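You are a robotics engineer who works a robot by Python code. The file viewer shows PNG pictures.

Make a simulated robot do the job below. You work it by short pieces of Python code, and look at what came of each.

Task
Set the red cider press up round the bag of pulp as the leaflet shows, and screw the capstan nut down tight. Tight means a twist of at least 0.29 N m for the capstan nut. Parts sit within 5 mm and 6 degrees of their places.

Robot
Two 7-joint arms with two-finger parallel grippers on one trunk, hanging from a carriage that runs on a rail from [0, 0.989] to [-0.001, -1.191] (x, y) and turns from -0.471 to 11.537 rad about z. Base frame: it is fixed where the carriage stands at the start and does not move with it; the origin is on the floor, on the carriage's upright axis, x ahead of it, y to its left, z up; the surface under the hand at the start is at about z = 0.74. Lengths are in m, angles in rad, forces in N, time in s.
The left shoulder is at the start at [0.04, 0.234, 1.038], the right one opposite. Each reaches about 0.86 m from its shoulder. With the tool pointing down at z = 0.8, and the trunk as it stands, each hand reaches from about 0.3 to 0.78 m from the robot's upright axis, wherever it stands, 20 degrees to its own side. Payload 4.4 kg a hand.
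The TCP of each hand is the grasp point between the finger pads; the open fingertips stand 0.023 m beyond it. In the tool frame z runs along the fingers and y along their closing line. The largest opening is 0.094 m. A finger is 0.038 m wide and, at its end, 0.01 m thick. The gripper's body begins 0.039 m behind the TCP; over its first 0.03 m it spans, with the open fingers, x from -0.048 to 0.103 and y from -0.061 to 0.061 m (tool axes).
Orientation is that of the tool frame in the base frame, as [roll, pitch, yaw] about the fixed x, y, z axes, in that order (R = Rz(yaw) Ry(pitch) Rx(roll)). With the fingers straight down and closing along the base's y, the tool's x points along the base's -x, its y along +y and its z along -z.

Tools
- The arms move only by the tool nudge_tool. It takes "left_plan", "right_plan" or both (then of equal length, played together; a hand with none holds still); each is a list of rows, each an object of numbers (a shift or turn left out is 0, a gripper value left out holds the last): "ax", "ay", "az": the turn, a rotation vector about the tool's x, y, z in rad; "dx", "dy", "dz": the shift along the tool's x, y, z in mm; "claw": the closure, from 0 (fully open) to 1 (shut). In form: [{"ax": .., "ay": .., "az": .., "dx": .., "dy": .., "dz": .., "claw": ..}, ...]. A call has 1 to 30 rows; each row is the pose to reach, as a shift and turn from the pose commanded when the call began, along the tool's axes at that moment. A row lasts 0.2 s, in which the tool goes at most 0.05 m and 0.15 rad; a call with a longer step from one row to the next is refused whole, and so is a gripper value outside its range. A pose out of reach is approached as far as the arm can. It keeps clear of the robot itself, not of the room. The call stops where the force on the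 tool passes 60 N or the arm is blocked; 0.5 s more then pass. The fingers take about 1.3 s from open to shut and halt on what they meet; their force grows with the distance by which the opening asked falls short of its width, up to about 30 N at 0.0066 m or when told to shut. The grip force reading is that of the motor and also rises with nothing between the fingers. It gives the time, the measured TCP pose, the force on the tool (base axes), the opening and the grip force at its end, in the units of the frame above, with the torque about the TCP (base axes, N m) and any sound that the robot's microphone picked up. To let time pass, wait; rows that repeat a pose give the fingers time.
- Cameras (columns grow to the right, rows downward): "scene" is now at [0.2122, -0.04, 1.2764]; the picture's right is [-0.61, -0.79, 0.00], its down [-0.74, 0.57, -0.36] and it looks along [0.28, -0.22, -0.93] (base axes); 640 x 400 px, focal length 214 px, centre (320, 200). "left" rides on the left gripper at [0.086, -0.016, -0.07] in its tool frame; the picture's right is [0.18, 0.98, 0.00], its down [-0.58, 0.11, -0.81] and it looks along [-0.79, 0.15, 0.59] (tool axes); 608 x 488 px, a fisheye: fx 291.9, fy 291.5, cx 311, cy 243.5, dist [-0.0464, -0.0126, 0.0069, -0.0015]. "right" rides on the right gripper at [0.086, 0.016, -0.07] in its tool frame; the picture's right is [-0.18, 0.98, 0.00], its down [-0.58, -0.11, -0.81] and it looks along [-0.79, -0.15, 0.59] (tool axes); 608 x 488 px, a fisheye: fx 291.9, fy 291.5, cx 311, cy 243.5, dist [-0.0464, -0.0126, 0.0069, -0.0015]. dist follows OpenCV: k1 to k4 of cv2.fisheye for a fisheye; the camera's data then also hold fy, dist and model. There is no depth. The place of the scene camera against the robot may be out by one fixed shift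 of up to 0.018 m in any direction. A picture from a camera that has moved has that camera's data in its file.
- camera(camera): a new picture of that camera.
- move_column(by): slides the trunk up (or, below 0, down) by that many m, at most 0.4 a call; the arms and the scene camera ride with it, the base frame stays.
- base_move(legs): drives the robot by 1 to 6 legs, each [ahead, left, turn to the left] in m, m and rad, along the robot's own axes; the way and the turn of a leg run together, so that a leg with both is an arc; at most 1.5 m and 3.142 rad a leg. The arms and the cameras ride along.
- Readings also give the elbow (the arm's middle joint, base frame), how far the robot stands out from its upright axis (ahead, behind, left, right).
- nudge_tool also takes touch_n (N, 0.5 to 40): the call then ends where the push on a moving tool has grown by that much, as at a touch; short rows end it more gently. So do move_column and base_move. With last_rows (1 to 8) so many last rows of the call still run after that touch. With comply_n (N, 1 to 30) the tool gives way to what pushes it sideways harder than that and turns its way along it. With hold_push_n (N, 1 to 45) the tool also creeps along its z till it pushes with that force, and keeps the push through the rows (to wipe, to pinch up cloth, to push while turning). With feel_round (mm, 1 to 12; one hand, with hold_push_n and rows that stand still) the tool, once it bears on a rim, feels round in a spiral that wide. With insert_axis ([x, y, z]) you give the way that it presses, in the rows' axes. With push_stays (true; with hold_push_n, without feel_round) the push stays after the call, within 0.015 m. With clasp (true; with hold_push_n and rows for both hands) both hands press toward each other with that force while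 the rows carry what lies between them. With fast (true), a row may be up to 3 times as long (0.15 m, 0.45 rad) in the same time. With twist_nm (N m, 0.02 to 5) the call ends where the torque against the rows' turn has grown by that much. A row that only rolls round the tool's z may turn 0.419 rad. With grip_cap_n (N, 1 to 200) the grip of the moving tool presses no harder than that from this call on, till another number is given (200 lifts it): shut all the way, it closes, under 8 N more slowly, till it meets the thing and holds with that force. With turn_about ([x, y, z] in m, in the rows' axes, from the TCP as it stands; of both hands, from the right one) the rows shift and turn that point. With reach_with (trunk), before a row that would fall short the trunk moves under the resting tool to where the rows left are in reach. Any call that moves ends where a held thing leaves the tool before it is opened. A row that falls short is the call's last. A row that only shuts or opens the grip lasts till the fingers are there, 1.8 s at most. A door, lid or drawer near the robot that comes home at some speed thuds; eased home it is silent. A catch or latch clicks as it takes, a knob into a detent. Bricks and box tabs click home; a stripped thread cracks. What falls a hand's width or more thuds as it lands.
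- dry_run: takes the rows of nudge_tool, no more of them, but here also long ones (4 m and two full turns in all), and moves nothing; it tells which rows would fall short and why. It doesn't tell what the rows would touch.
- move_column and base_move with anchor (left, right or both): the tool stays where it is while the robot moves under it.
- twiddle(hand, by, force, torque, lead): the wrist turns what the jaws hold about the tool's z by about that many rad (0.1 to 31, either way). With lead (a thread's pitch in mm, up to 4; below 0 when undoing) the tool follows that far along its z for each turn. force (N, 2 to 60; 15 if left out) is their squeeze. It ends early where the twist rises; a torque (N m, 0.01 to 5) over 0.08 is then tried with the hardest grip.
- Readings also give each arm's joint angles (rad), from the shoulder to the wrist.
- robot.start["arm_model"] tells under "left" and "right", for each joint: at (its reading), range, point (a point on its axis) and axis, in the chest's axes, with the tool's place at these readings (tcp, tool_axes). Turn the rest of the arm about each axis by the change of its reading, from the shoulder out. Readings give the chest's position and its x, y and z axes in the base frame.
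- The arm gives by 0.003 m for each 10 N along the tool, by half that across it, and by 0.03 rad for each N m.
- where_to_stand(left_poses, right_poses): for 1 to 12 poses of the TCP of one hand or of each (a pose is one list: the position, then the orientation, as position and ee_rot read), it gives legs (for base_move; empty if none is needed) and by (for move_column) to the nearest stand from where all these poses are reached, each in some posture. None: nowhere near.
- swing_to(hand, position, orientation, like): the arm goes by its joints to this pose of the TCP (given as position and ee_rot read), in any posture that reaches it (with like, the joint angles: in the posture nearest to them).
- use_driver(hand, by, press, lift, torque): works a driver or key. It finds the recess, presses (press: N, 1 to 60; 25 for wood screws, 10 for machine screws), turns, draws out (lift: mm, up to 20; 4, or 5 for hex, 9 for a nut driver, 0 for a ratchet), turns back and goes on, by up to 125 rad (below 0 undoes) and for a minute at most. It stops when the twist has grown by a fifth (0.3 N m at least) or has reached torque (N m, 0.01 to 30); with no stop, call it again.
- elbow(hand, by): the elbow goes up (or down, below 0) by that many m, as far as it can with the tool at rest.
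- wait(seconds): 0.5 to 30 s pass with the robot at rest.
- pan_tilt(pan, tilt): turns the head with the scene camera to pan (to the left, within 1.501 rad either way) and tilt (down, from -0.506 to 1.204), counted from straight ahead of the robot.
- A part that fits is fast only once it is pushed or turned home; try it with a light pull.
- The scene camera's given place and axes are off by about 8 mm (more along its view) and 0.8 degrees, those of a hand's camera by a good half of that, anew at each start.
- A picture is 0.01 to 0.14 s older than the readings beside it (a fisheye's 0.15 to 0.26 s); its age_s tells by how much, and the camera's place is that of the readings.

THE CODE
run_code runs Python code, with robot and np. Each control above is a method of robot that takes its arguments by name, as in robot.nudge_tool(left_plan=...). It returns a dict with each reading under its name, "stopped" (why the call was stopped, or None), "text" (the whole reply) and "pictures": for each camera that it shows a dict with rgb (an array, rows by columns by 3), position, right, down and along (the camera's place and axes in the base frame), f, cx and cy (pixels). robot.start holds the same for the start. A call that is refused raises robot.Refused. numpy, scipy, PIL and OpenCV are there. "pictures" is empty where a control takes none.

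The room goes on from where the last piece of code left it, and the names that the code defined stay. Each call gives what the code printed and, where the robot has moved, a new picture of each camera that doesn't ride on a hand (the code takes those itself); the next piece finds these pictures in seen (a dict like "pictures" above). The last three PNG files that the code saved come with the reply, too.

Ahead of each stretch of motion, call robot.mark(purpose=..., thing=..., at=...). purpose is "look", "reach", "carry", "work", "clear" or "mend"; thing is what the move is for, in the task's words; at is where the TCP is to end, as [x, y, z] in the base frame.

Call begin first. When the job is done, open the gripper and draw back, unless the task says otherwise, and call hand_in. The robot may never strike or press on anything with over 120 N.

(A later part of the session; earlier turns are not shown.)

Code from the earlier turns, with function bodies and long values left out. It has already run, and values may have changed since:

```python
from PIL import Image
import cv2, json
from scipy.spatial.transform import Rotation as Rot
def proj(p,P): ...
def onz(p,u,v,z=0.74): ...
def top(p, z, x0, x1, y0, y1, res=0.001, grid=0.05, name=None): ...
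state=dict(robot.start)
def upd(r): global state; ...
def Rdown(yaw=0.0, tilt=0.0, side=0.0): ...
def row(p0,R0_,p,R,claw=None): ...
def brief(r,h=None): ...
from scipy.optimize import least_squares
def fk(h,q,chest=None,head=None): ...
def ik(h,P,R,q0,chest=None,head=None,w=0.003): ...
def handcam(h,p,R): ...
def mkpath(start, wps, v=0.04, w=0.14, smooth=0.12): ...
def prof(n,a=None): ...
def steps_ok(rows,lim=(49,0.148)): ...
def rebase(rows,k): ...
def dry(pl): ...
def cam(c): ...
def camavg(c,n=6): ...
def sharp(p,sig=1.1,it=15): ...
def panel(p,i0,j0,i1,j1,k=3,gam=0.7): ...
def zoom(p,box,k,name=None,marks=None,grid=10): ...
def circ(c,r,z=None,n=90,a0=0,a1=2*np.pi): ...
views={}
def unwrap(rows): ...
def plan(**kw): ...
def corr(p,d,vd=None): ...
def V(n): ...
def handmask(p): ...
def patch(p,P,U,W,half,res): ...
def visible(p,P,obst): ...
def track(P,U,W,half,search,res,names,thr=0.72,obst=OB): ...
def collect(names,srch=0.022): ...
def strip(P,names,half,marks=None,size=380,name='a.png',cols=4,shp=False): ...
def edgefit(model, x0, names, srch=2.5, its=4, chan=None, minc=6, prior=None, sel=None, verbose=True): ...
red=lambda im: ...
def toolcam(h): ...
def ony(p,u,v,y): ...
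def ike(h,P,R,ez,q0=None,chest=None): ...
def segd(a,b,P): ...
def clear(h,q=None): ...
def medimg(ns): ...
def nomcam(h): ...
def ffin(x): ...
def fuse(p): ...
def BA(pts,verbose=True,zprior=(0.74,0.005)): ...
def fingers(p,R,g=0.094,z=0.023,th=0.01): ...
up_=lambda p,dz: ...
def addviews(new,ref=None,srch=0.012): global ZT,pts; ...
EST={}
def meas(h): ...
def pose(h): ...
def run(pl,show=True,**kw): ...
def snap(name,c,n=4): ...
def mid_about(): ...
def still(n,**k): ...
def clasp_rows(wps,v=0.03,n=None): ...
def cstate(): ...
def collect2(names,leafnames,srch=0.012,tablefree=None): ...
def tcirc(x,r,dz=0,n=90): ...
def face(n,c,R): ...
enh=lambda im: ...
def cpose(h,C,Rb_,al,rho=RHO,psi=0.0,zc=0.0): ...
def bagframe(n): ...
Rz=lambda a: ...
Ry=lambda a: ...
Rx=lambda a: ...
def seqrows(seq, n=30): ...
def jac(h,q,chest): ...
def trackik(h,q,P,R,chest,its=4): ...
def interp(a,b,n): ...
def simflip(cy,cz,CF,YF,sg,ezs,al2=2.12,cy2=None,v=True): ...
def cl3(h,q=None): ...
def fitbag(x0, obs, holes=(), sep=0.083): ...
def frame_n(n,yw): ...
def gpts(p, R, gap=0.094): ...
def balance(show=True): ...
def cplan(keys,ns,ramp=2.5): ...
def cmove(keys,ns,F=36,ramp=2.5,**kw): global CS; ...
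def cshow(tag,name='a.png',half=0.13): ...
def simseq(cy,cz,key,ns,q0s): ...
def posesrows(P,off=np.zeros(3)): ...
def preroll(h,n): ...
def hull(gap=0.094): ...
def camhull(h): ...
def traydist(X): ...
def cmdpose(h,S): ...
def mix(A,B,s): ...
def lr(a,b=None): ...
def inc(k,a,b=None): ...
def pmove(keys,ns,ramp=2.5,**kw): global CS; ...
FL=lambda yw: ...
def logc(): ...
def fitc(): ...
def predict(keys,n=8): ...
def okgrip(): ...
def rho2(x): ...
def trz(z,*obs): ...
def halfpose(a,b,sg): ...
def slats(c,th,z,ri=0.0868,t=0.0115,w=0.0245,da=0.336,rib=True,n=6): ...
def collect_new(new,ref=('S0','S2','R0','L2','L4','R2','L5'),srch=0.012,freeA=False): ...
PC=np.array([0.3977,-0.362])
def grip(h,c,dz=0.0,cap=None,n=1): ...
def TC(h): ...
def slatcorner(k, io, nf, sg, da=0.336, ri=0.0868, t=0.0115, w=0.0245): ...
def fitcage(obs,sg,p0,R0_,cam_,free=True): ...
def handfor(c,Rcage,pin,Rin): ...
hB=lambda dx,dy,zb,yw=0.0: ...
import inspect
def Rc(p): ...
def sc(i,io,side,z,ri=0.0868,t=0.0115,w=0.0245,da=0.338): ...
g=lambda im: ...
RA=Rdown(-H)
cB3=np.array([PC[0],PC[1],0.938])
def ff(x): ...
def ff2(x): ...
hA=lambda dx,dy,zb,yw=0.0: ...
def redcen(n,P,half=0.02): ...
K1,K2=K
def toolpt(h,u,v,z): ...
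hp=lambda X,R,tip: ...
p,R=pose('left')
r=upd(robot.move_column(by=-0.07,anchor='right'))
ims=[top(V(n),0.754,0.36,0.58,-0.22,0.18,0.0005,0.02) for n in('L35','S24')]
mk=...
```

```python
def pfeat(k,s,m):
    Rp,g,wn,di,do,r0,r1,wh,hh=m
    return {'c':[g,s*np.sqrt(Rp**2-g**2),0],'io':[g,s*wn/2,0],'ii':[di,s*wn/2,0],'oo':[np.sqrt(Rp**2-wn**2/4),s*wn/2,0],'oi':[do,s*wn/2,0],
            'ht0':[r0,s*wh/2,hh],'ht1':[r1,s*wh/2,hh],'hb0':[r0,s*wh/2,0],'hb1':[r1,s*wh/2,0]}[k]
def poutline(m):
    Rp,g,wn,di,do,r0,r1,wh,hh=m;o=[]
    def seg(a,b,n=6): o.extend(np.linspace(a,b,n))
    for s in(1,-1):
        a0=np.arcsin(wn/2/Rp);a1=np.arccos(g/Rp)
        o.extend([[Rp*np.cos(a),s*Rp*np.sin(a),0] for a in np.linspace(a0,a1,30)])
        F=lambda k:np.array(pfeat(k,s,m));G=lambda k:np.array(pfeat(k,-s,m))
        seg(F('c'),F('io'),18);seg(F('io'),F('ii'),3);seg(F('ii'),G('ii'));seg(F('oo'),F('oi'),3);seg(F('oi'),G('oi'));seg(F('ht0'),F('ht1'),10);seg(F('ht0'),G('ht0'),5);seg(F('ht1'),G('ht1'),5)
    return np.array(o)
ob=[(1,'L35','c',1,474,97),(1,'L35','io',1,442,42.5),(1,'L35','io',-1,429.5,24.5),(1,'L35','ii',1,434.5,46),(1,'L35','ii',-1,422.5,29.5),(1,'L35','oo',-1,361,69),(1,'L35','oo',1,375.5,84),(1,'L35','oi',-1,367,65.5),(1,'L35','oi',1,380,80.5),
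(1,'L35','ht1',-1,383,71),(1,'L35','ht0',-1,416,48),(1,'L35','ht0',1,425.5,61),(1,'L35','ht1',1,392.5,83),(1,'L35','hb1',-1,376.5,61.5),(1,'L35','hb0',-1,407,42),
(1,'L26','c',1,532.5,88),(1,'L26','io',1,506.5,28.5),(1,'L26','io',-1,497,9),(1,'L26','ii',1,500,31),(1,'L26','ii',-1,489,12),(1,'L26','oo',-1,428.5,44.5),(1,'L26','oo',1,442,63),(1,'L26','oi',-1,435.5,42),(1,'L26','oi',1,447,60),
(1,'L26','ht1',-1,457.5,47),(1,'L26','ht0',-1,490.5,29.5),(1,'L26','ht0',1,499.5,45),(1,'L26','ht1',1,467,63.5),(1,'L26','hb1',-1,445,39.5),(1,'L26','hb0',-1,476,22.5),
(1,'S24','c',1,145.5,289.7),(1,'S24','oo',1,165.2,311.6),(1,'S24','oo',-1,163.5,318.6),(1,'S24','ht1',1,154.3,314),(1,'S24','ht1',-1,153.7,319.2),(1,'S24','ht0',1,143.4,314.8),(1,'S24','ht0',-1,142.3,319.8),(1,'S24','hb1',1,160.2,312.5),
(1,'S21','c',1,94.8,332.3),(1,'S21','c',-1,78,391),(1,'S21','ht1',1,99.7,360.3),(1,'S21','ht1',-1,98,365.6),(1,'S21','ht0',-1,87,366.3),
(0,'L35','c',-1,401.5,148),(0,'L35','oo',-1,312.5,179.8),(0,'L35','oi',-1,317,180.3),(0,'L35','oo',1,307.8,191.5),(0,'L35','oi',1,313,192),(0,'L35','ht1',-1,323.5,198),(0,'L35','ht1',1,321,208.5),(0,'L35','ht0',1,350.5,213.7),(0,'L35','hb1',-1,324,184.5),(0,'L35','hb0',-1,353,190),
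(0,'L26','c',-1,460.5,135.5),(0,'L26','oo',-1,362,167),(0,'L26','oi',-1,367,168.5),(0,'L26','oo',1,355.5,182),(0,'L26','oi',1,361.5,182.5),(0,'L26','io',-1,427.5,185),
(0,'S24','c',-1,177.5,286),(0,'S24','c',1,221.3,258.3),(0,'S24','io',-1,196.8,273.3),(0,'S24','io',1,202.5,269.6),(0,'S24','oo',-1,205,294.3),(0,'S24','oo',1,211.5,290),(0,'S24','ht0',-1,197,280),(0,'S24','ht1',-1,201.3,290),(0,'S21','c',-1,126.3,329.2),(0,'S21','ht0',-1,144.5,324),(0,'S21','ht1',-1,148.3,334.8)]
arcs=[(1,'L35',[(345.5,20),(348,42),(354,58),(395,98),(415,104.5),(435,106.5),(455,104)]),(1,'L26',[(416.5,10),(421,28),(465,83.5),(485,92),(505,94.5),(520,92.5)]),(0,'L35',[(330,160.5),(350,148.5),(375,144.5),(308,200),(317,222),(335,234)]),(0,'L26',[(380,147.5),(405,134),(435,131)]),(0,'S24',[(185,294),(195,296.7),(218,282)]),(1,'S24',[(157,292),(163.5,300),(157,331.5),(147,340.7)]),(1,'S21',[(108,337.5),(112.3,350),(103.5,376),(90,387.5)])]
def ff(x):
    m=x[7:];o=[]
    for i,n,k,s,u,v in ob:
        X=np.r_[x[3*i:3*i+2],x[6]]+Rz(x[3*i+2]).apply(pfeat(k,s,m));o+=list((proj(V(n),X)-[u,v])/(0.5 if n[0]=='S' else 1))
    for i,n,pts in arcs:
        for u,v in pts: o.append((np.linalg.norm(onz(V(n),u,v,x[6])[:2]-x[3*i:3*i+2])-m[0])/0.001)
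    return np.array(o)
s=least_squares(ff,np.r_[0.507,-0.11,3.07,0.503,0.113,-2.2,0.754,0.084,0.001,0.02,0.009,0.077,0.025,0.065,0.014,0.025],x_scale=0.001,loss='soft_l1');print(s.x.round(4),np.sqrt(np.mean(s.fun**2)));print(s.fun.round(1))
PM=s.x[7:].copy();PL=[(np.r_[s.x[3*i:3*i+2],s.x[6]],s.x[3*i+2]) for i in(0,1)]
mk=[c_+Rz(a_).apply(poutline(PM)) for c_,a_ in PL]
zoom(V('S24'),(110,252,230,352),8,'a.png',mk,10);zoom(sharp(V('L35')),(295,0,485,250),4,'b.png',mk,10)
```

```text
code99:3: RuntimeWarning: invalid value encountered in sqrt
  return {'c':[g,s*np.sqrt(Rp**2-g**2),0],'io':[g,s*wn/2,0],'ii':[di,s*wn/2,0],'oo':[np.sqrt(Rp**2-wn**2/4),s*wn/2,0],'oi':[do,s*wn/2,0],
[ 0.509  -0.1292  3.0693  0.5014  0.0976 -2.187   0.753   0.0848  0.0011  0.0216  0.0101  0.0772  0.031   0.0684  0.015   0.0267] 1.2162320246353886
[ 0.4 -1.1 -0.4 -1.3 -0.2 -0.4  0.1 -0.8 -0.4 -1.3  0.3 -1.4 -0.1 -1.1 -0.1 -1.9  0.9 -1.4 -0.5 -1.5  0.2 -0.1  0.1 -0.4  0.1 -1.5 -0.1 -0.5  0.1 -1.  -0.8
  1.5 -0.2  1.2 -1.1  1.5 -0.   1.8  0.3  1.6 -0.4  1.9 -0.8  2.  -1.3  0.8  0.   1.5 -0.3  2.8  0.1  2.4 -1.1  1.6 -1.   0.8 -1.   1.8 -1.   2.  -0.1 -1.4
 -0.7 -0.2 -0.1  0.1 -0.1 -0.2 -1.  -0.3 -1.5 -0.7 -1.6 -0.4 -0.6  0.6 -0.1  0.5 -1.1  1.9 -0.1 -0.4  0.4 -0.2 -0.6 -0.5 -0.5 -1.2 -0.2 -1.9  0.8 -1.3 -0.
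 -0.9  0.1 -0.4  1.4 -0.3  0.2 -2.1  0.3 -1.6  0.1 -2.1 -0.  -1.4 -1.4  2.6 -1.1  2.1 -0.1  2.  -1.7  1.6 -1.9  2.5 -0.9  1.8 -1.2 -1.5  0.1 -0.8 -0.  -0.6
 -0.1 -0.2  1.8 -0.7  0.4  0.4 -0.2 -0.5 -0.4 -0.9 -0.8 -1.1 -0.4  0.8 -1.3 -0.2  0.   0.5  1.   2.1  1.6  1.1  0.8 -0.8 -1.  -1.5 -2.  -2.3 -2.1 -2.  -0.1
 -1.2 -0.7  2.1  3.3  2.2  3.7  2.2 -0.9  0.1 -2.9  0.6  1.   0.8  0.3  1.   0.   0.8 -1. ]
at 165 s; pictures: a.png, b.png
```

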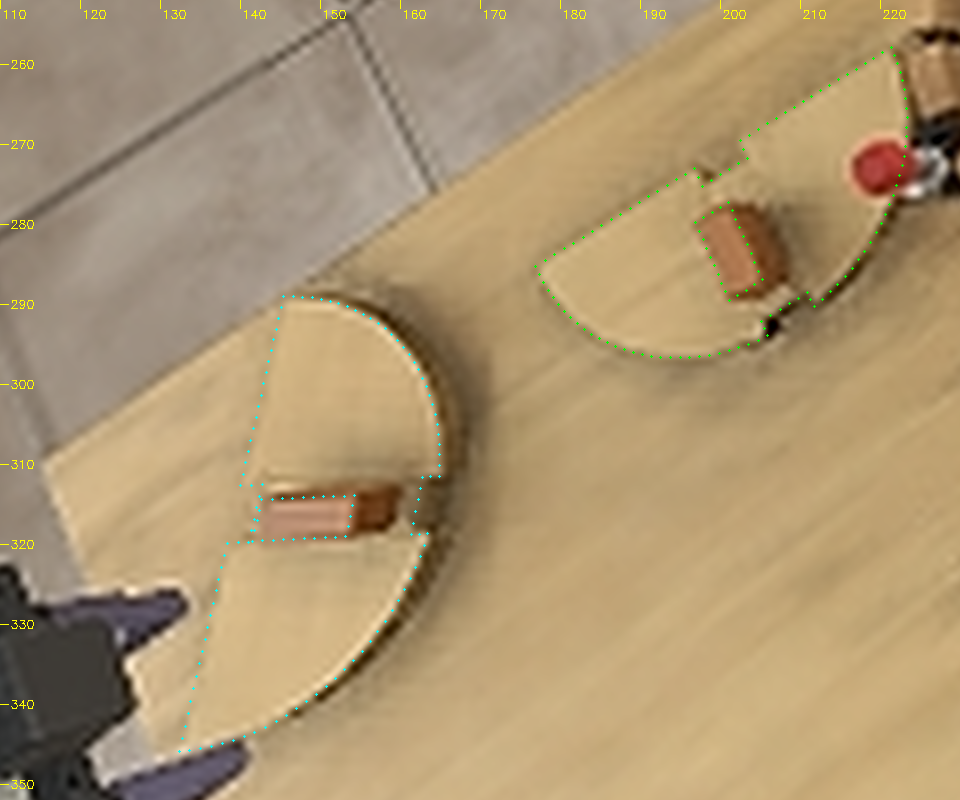

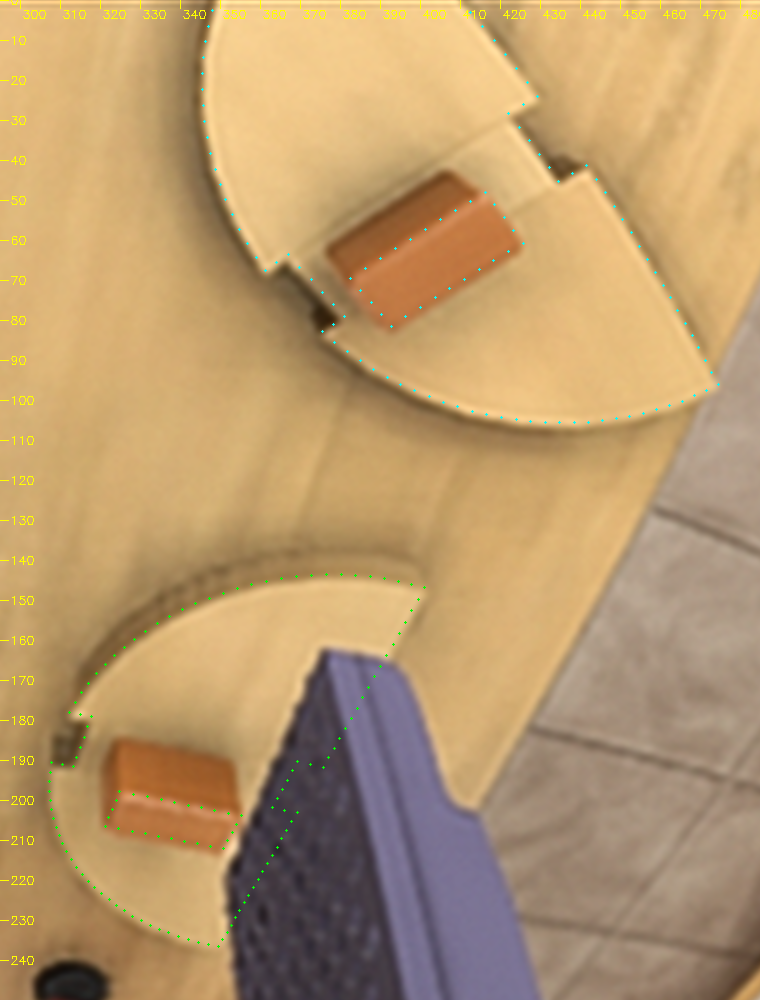

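```python
def fplan(lim=(49,0.30),v=0.04,w=0.25,**kw):
    global steps_ok
    old=steps_ok
    steps_ok=lambda rows:old(rows,lim)
    try: return plan(v=v,w=w,**kw)
    finally: steps_ok=old
def simclear(pl):
    for k,rows in pl.items():
        h=k[:-5];p0,R0=pose(h);q=np.array(state[h+'_joint angles']);ch=np.array(state['chest position']);m=np.full(3,9.);em=0
        for b in rows:
            P=p0+R0.apply(np.array([b['dx'],b['dy'],b['dz']])/1000);R=R0*Rot.from_rotvec([b['ax'],b['ay'],b['az']])
            q,e,pt=trackik(h,q,P,R,ch);m=np.minimum(m,cl3(h,q));em=max(em,e)
        print(h,'clear',m,'err',round(em,4),'q',q.round(2),'elbow',pt[3].round(3) if len(pt)>3 else pt)
RP=Rdown(np.pi-0.2)
gK2=K2+[0,0,0.0155]
wayR=[(np.array([0.32,-0.53,1.025]),Rdown(2.0,0.08)),(np.array([0.21,-0.42,1.01]),Rdown(2.6)),(gK2+[0.006,-0.005,0.095],RP),(gK2+[0,0,0.047],RP)]
TP=0.2
def gplate(c,a,dz=0.0,r=0.058): return np.array(c)+Rz(a).apply([r,0,0.031+dz]),Rdown(a-np.pi,TP)
g1,Rg1=gplate(*PL[0])
wayL=[(np.array([0.405,0.01,0.945]),Rdown(-2.9,0.05)),(np.array([0.415,-0.015,0.93]),Rdown(-4.2,0.1)),(np.array([0.43,-0.06,0.895]),Rdown(-5.4,0.15)),(g1+[0,0,0.05],Rg1)]
pl=fplan(lim=(45,0.27),w=0.23,left=wayL,right=wayR,claw={'right':0.55})
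dry(pl);simclear(pl)
```

```text
22 rows: every row is in reach
left clear [0.24  0.44  1.026] err 0.0 q [ 0.94  0.85 -1.73  1.67 -2.33  0.91 -2.08] elbow [0.256 0.093 1.177]
right clear [0.194 0.148 0.508] err 0.0 q [ 1.34 -0.4  -2.45  1.99  0.97 -1.   -0.27] elbow [ 0.362 -0.471  1.24 ]
at 165 s; pictures: scene
```

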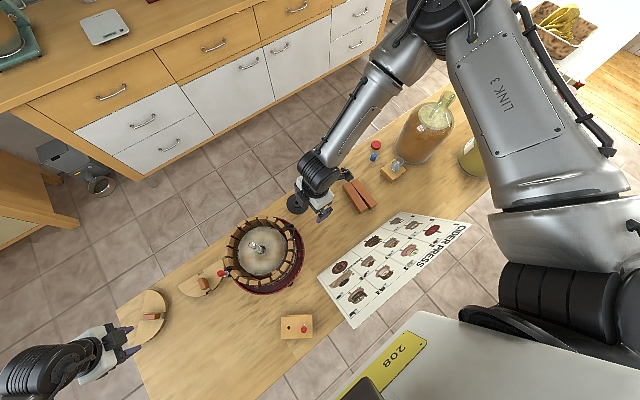

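```python
robot.mark(purpose='reach',thing='second pin (right hand) and first half plate (left hand)',at=list(gK2))
r=run(pl,fast=True)
print(cl3('left'),cl3('right'))
snap('L36','left');snap('R28','right');snap('S25','scene')
mk=[np.vstack([circ(K2,0.0083,K2[2]+dz,n=24) for dz in(-0.008,0.008)])]
zoom(sharp(V('R28')),(190,60,430,260),4,'a.png',mk,20)
zoom(sharp(V('L36')),(130,0,500,300),3,'b.png',[PL[0][0]+Rz(PL[0][1]).apply(poutline(PM))],20)
```

```text
t 169.9 stopped: None
  left [0.4503, -0.1254, 0.8341] [3.141, 0.197, 3.068] F [-0.1, -0.4, 0.4] T [-0.03, -0.02, -0.04] gap 0.0427 gf 0.0 
     q [0.93, 0.853, -1.719, 1.677, -2.327, 0.918, -2.082] elb [0.2539, 0.096, 1.1763]
  right [0.1385, -0.3293, 0.8848] [3.139, -0.004, -0.201] F [-0.4, -0.1, 0.0] T [0.02, -0.01, 0.0] gap 0.0423 gf 0.2 
     q [1.063, -0.15, -2.227, 1.983, 0.862, -1.328, -0.548] elb [0.3496, -0.558, 1.1468]
  >> left joints allow a turn about the tool's z of: [1.396, -5.934]
  >> right joints allow a turn about the tool's z of: [5.061, -2.618]
  >> stops so far: 1, the hardest at 63 N
[0.241 0.44  1.028] [0.178 0.145 0.607]
at 170 s; pictures: scene, a.png, b.png
```

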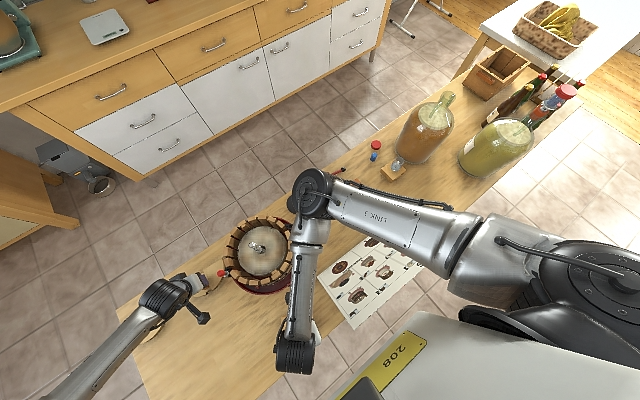

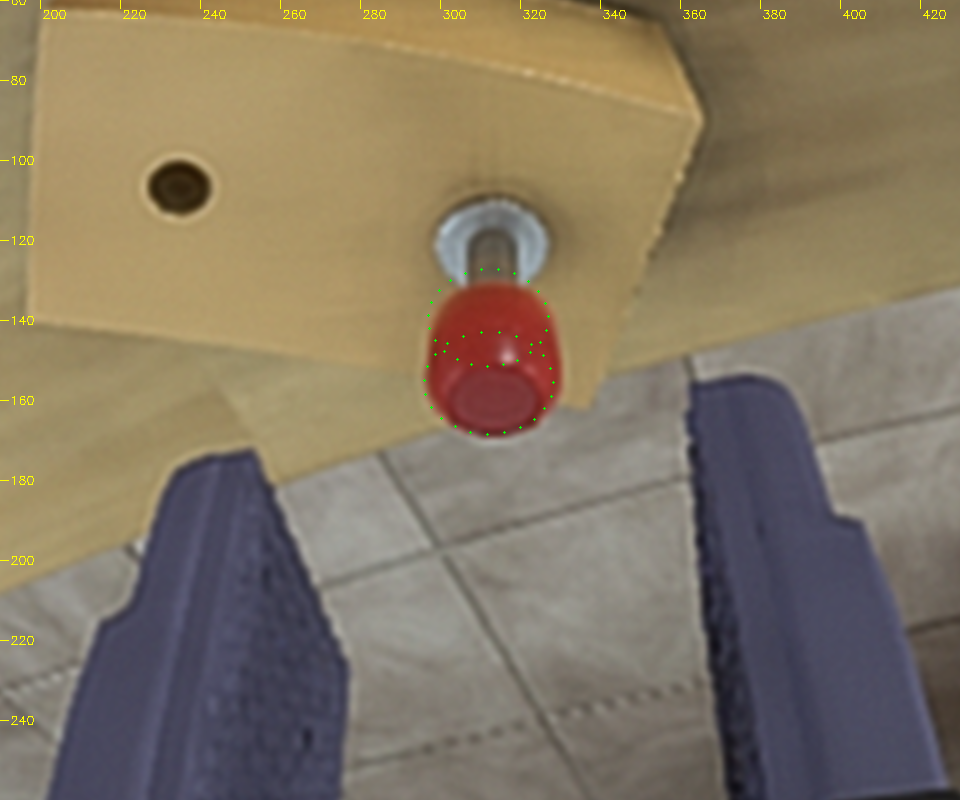

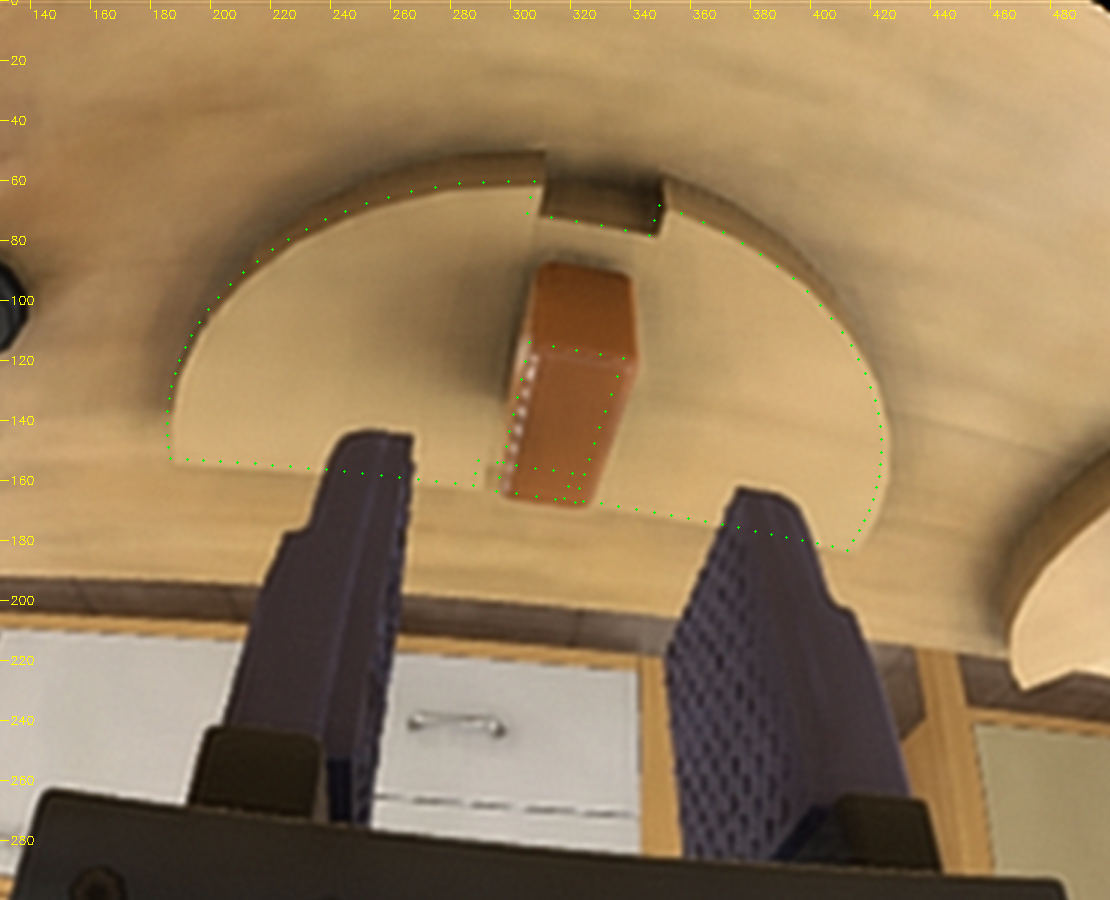

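```python
robot.mark(purpose='reach',thing='second pin',at=list(gK2))
r=run(plan(right=[(gK2,RP)],v=0.02),touch_n=6)
if not r['stopped']:
    r=grip('right',1.0)
    snap('R29','right')
    p,R=pose('right');tipR=R.inv().apply(K2-p);tipR[1]=0;tipR[2]+=0.0815;print(tipR,cl3('right'))
    ePm=np.array([0.3977,-0.475,0.917])
    way=[(p+[0,0,0.06],R),(p+[0.02,-0.02,0.125],R),(np.array([0.25,-0.44,1.025]),R),(np.array([0.35,-0.492,1.043]),R),hp(ePm+[0,0,0.014],RP,tipR)]
    pl=plan(right=way,v=0.03)
    if dry(pl):
        robot.mark(purpose='carry',thing='second pin',at=[0.3977,-0.475,0.968])
        r=run(pl)
        snap('R30','right');snap('S26','scene')
        p,R=pose('right');tp=p+R.apply(tipR);print(tp)
        mk=[circ(ePm,0.0058,n=20),np.array([tp])]
        strip(ePm,['R30','S26'],0.025,mk,size=500,name='a.png',cols=2,shp=True)
        Image.fromarray(np.hstack([zoom(sharp(V(n)),(240,80,400,300),4,None,None,20) for n in('R29','R30')])).save('b.png')
```

```text
t 172.1 stopped: None
  right [0.14, -0.3278, 0.8378] [3.139, -0.004, -0.201] F [0.8, 0.5, -0.2] T [0.02, 0.03, -0.03] gap 0.0423 gf 0.1 
     q [0.951, -0.112, -2.238, 1.864, 0.784, -1.302, -0.641] elb [0.3322, -0.5734, 1.1089]
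  >> right joints allow a turn about the tool's z of: [5.061, -2.618]
  >> stops so far: 1, the hardest at 63 N
t 172.9 stopped: None
  right [0.1385, -0.3269, 0.8389] [3.139, -0.004, -0.201] F [-0.4, 0.1, -0.6] T [-0.04, -0.01, -0.05] gap 0.0164 gf 30.6 
     q [0.951, -0.113, -2.238, 1.864, 0.784, -1.304, -0.639] elb [0.3298, -0.5707, 1.1091]
  >> right joints allow a turn about the tool's z of: [5.061, -2.618]
  >> stops so far: 1, the hardest at 63 N
[0.0002 0.     0.0966] [0.177 0.126 0.59 ]
16 rows: every row is in reach
t 176.6 stopped: None
  right [0.3995, -0.4751, 1.0261] [3.139, -0.004, -0.199] F [-1.1, 0.0, -0.1] T [-0.02, 0.03, -0.01] gap 0.0164 gf 30.5 
     q [1.487, 0.471, -1.941, 2.032, 1.311, -1.246, -1.326] elb [0.3803, -0.7821, 1.2983]
  >> right joints allow a turn about the tool's z of: [4.712, -1.745]
  >> stops so far: 1, the hardest at 63 N
[ 0.3986 -0.4758  0.9303]
at 177 s; pictures: scene, a.png, b.png
```

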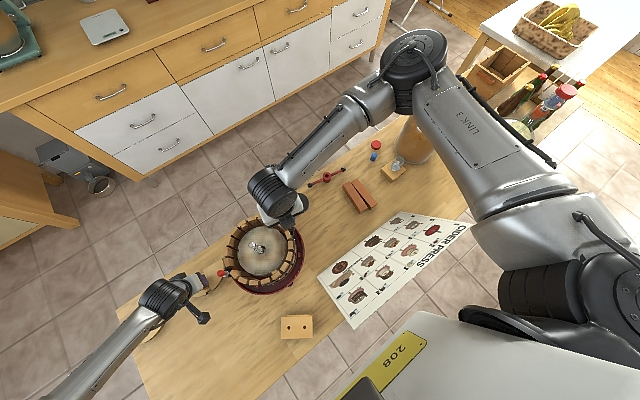

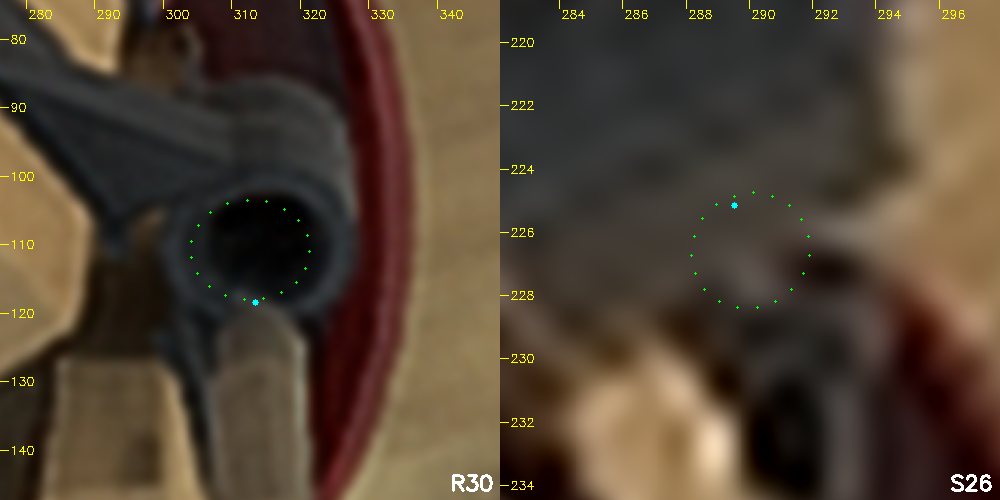

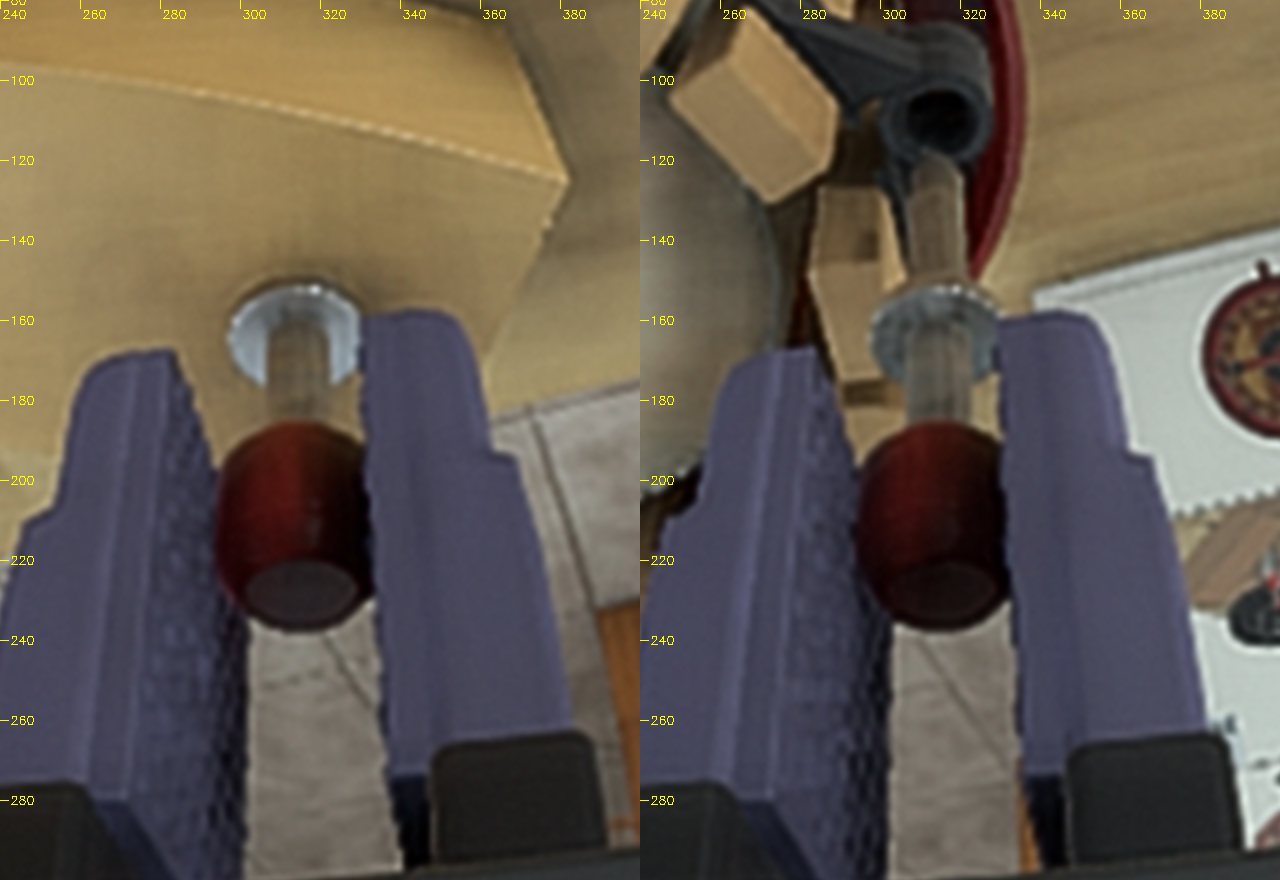

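```python
p,R=pose('right')
e=toolpt('right',314,110.3,p[2]-0.9175);t=toolpt('right',314,118.5,0.0966);print(e,t,e-t)
d=R.apply(np.r_[(e-t)[:2],0]);d[2]=0;print(d)
X=p+d
pl=plan(right=[(X+[0,0,-0.008],R),(np.r_[X[:2],0.9675-0.006],R)],v=0.012)
robot.mark(purpose='work',thing='second pin',at=[X[0],X[1],0.9675])
r=run(pl,touch_n=6)
snap('R31','right')
zoom(sharp(V('R31')),(230,80,400,280),5,'a.png',None,20)
```

```text
[-0.0018 -0.0002  0.1094] [-0.0014 -0.0003  0.0966] [-0.0004  0.      0.0128]
[-0.0004  0.0001  0.    ]
t 179.9 stopped: stopped in row 7 (right hand): the force on the tool changed by as much as was asked; the commanded pose now lies on the row's line, as far along as the tool got
  right [0.3987, -0.4758, 0.9651] [-3.14, 0.008, -0.2] F [-0.9, 0.1, 1.4] T [-0.05, 0.02, -0.01] gap 0.0164 gf 29.7 
     q [1.389, 0.443, -2.0, 1.944, 1.215, -1.169, -1.337] elb [0.3813, -0.7748, 1.2632]
  >> right joints allow a turn about the tool's z of: [4.887, -1.745]
  >> stops so far: 1, the hardest at 63 N
  >> stopped in row 7 (right hand): the force on the tool changed by as much as was asked; the commanded pose now lies on the row's line, as far along as the tool got
at 180 s; pictures: scene, a.png
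```

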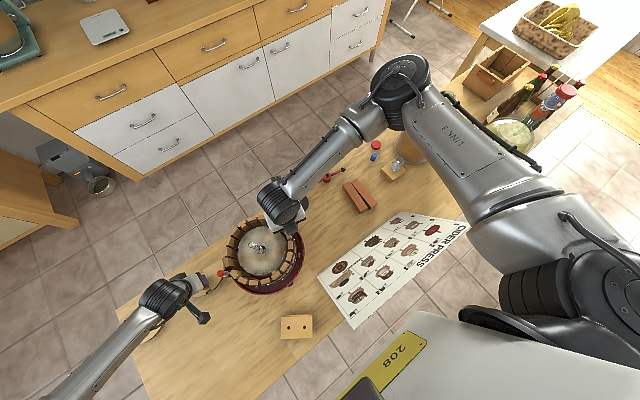

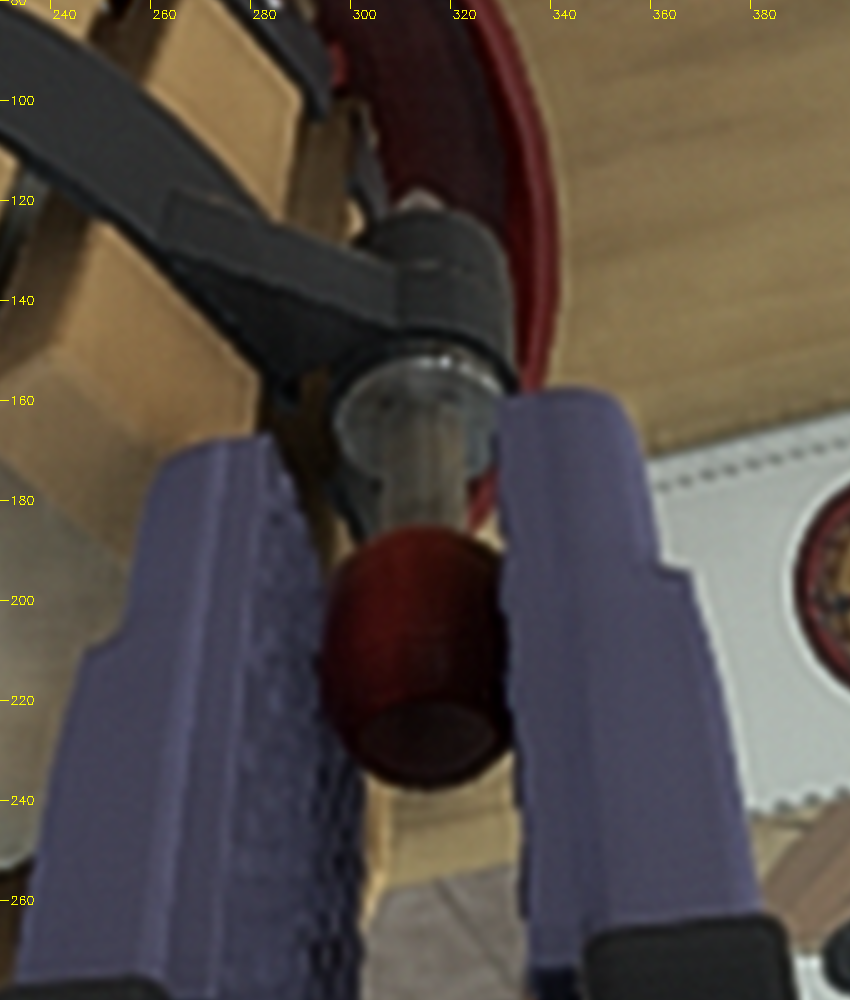

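```python
Image.fromarray(cv2.resize(sharp(V('R30'))['rgb'],None,fx=2,fy=2,interpolation=cv2.INTER_LANCZOS4)).save('a.png')
zoom(sharp(V('R30')),(370,130,490,290),7,'b.png',None,20)
zoom(V('S26'),(295,155,385,225),12,'c.png',None,10)
```

```text
at 180 s; pictures: a.png, b.png, c.png
```

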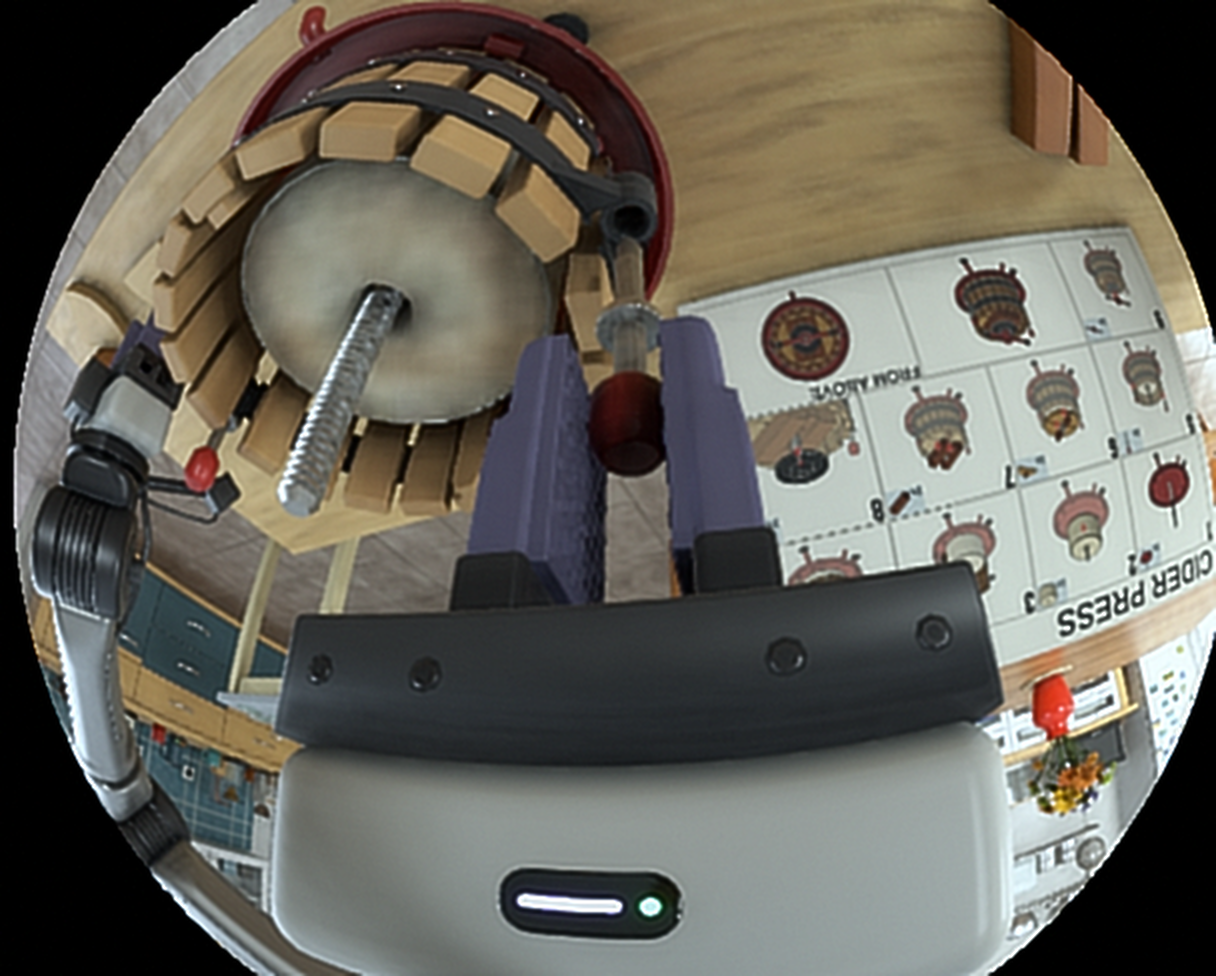

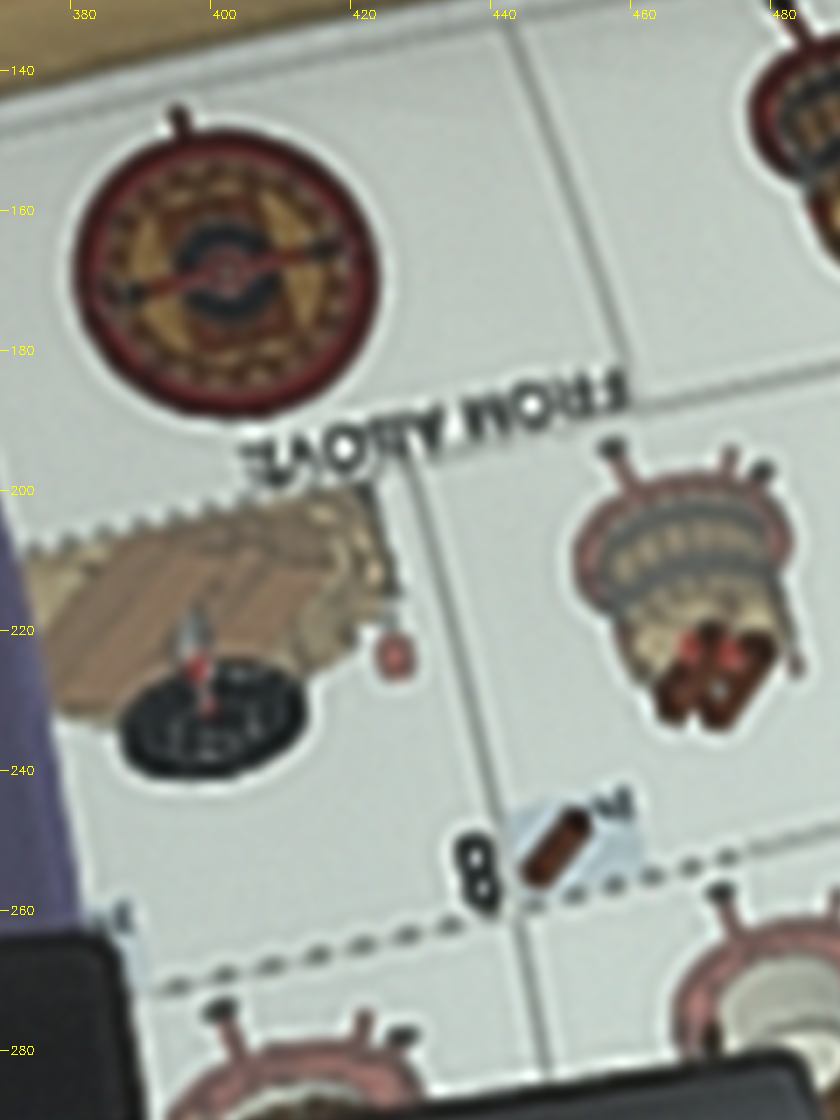

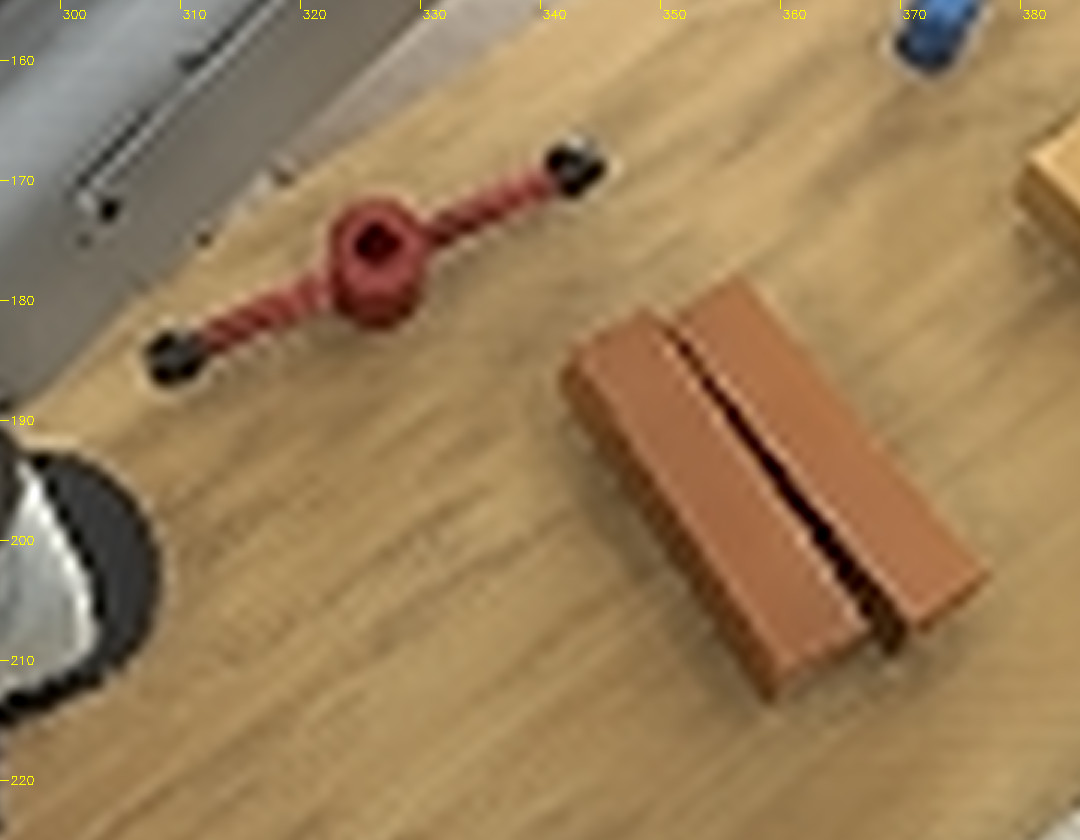

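```python
for nm,uv in dict(b1_px_py=(342.7,184.2),b1_px_my=(348.7,180.6),b1_mx_py=(360,211),b1_mx_my=(367.5,207),b2_px_py=(350.5,181.8),b2_px_my=(356.6,177.6),b2_mx_py=(371,208),b2_mx_my=(377.6,202.5)).items():
    print(nm,onz(V('S26'),*uv,0.771).round(4))
print('bottom',onz(V('S26'),359,213.7,0.74).round(4),onz(V('S26'),341.4,186.8,0.74).round(4))
Bc=np.array([0.38,-0.75,0.771])
ok=[]
for n in views:
    if 'c' in n: continue
    p_=V(n);u,v=proj(p_,Bc);D=Bc-p_['position']
    h,w=p_['rgb'].shape[:2]
    if 20<u<w-20 and 5<v<h-20 and D@p_['along']>0: ok.append((n,round(float(np.linalg.norm(D)),2)))
print(ok)
strip(Bc,['S15','S18','S23','S26','R30','R31','R16','R15'],0.1,None,size=380,name='a.png',shp=True)
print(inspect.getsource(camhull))
ch=camhull('right');print(type(ch))
```

```text
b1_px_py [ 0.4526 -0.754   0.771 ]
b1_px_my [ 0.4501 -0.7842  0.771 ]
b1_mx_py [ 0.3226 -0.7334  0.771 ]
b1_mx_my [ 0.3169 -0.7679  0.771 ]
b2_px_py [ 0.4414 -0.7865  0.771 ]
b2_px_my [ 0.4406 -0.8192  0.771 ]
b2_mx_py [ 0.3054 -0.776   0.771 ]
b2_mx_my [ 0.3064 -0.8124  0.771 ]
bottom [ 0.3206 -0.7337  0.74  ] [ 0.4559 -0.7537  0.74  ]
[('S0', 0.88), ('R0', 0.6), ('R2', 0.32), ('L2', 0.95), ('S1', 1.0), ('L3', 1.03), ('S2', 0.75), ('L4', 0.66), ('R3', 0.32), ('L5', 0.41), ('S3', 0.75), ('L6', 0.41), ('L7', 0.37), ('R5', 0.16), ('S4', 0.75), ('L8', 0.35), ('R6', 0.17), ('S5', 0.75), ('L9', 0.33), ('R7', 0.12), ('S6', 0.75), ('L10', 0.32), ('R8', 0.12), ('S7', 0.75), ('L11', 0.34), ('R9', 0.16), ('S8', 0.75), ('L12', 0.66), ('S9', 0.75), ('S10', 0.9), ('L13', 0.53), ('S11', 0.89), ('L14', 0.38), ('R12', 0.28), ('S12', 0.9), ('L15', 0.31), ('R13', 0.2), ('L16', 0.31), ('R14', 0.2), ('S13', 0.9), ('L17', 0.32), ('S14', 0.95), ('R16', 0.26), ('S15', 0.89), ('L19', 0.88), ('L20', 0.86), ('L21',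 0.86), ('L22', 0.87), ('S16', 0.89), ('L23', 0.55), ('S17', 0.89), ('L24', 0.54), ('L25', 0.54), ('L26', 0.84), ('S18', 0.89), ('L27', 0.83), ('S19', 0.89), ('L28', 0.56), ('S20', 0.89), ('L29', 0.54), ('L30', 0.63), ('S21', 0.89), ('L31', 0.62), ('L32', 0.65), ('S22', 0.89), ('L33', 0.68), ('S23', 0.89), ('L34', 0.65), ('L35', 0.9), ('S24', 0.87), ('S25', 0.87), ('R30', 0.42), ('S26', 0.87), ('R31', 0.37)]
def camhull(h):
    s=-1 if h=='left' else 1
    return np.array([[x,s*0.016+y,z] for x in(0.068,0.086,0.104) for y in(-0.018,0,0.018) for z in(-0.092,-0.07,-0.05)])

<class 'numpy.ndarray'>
at 180 s; pictures: a.png
```

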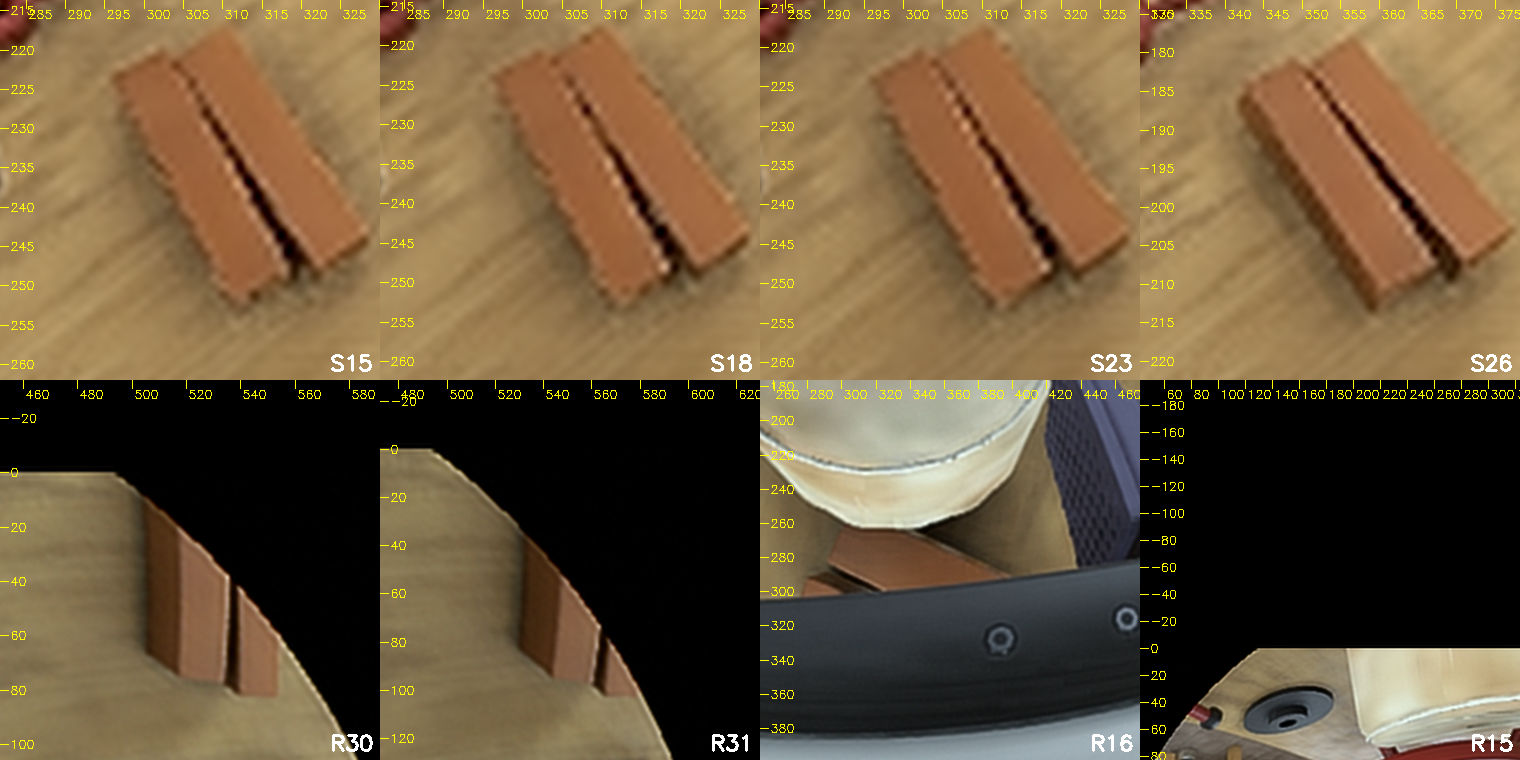

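```python
p,R=pose('right')
RB=Rdown(np.pi-0.13)
way=[(p+[0,0,0.04],R),(np.array([0.375,-0.60,0.985]),RB),(np.array([0.335,-0.73,0.885]),RB),(np.array([0.328,-0.752,0.84]),RB)]
pl=plan(right=way,v=0.035,claw={'right':0.45},clawspan=(0.3,0.8))
simclear(pl)
if dry(pl):
    robot.mark(purpose='clear',thing='second pin',at=list(p+[0,0,0.04]))
    grip('right',0.70)
    pl=plan(right=way,v=0.035,claw={'right':0.45},clawspan=(0.3,0.8))
    robot.mark(purpose='reach',thing='blocks',at=[0.328,-0.752,0.84])
    r=run(pl);print(cl3('right'))
    snap('R32','right')
    g1=g1+Rz(PL[0][1]).apply([0,-0.0005,0])
    robot.mark(purpose='reach',thing='first half plate',at=list(g1))
    r=run(plan(left=[(g1,Rg1)],v=0.02),touch_n=6)
    if not r['stopped']:
        r=grip('left',1.0)
    snap('L37','left');snap('S27','scene')
    zoom(sharp(V('L37')),(90,20,540,300),2.6,'b.png',[PL[0][0]+Rz(PL[0][1]).apply(poutline(PM))],20)
    Image.fromarray(cv2.resize(sharp(V('R32'))['rgb'],None,fx=2,fy=2,interpolation=cv2.INTER_LANCZOS4)).save('a.png')
```

```text
right clear [0.183 0.214 0.314] err 0.0 q [ 1.23  1.02 -2.26  1.9   0.9  -0.77 -1.78] elbow [ 0.235 -0.944  1.25 ]
13 rows: every row is in reach
t 180.7 stopped: None
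  right [0.3987, -0.4758, 0.9651] [-3.14, 0.008, -0.2] F [-1.0, -1.1, 0.0] T [0.01, 0.0, 0.0] gap 0.0284 gf 0.1 
     q [1.389, 0.443, -2.0, 1.944, 1.215, -1.169, -1.337] elb [0.3813, -0.7748, 1.2632]
  >> right joints allow a turn about the tool's z of: [4.887, -1.745]
  >> stops so far: 1, the hardest at 63 N
t 184.3 stopped: None
  right [0.33, -0.7488, 0.8385] [-3.138, -0.004, -0.127] F [0.3, 0.2, -0.1] T [0.05, 0.0, 0.0] gap 0.0521 gf 0.0 
     q [1.178, 1.04, -2.185, 1.906, 0.895, -0.801, -1.801] elb [0.2261, -0.9477, 1.2393]
  >> right joints allow a turn about the tool's z of: [6.283, -1.396]
  >> stops so far: 1, the hardest at 63 N
[0.393 0.214 0.313]
t 186.7 stopped: None
  left [0.4503, -0.1256, 0.7831] [-3.14, 0.197, 3.07] F [-0.6, 0.6, -0.1] T [0.0, -0.02, 0.01] gap 0.0427 gf 0.0 
     q [0.864, 0.782, -1.728, 1.532, -2.356, 0.829, -2.093] elb [0.2581, 0.0753, 1.1503]
  >> left joints allow a turn about the tool's z of: [1.396, -5.934]
  >> stops so far: 1, the hardest at 63 N
t 187.9 stopped: None
  left [0.4505, -0.1258, 0.783] [-3.14, 0.198, 3.07] F [-0.3, -0.2, 0.2] T [-0.02, -0.05, 0.03] gap 0.0177 gf 29.8 
     q [0.864, 0.782, -1.728, 1.531, -2.354, 0.827, -2.094] elb [0.2581, 0.0753, 1.1503]
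  >> left joints allow a turn about the tool's z of: [1.396, -5.934]
  >> stops so far: 1, the hardest at 63 N
at 188 s; pictures: scene, b.png, a.png
```

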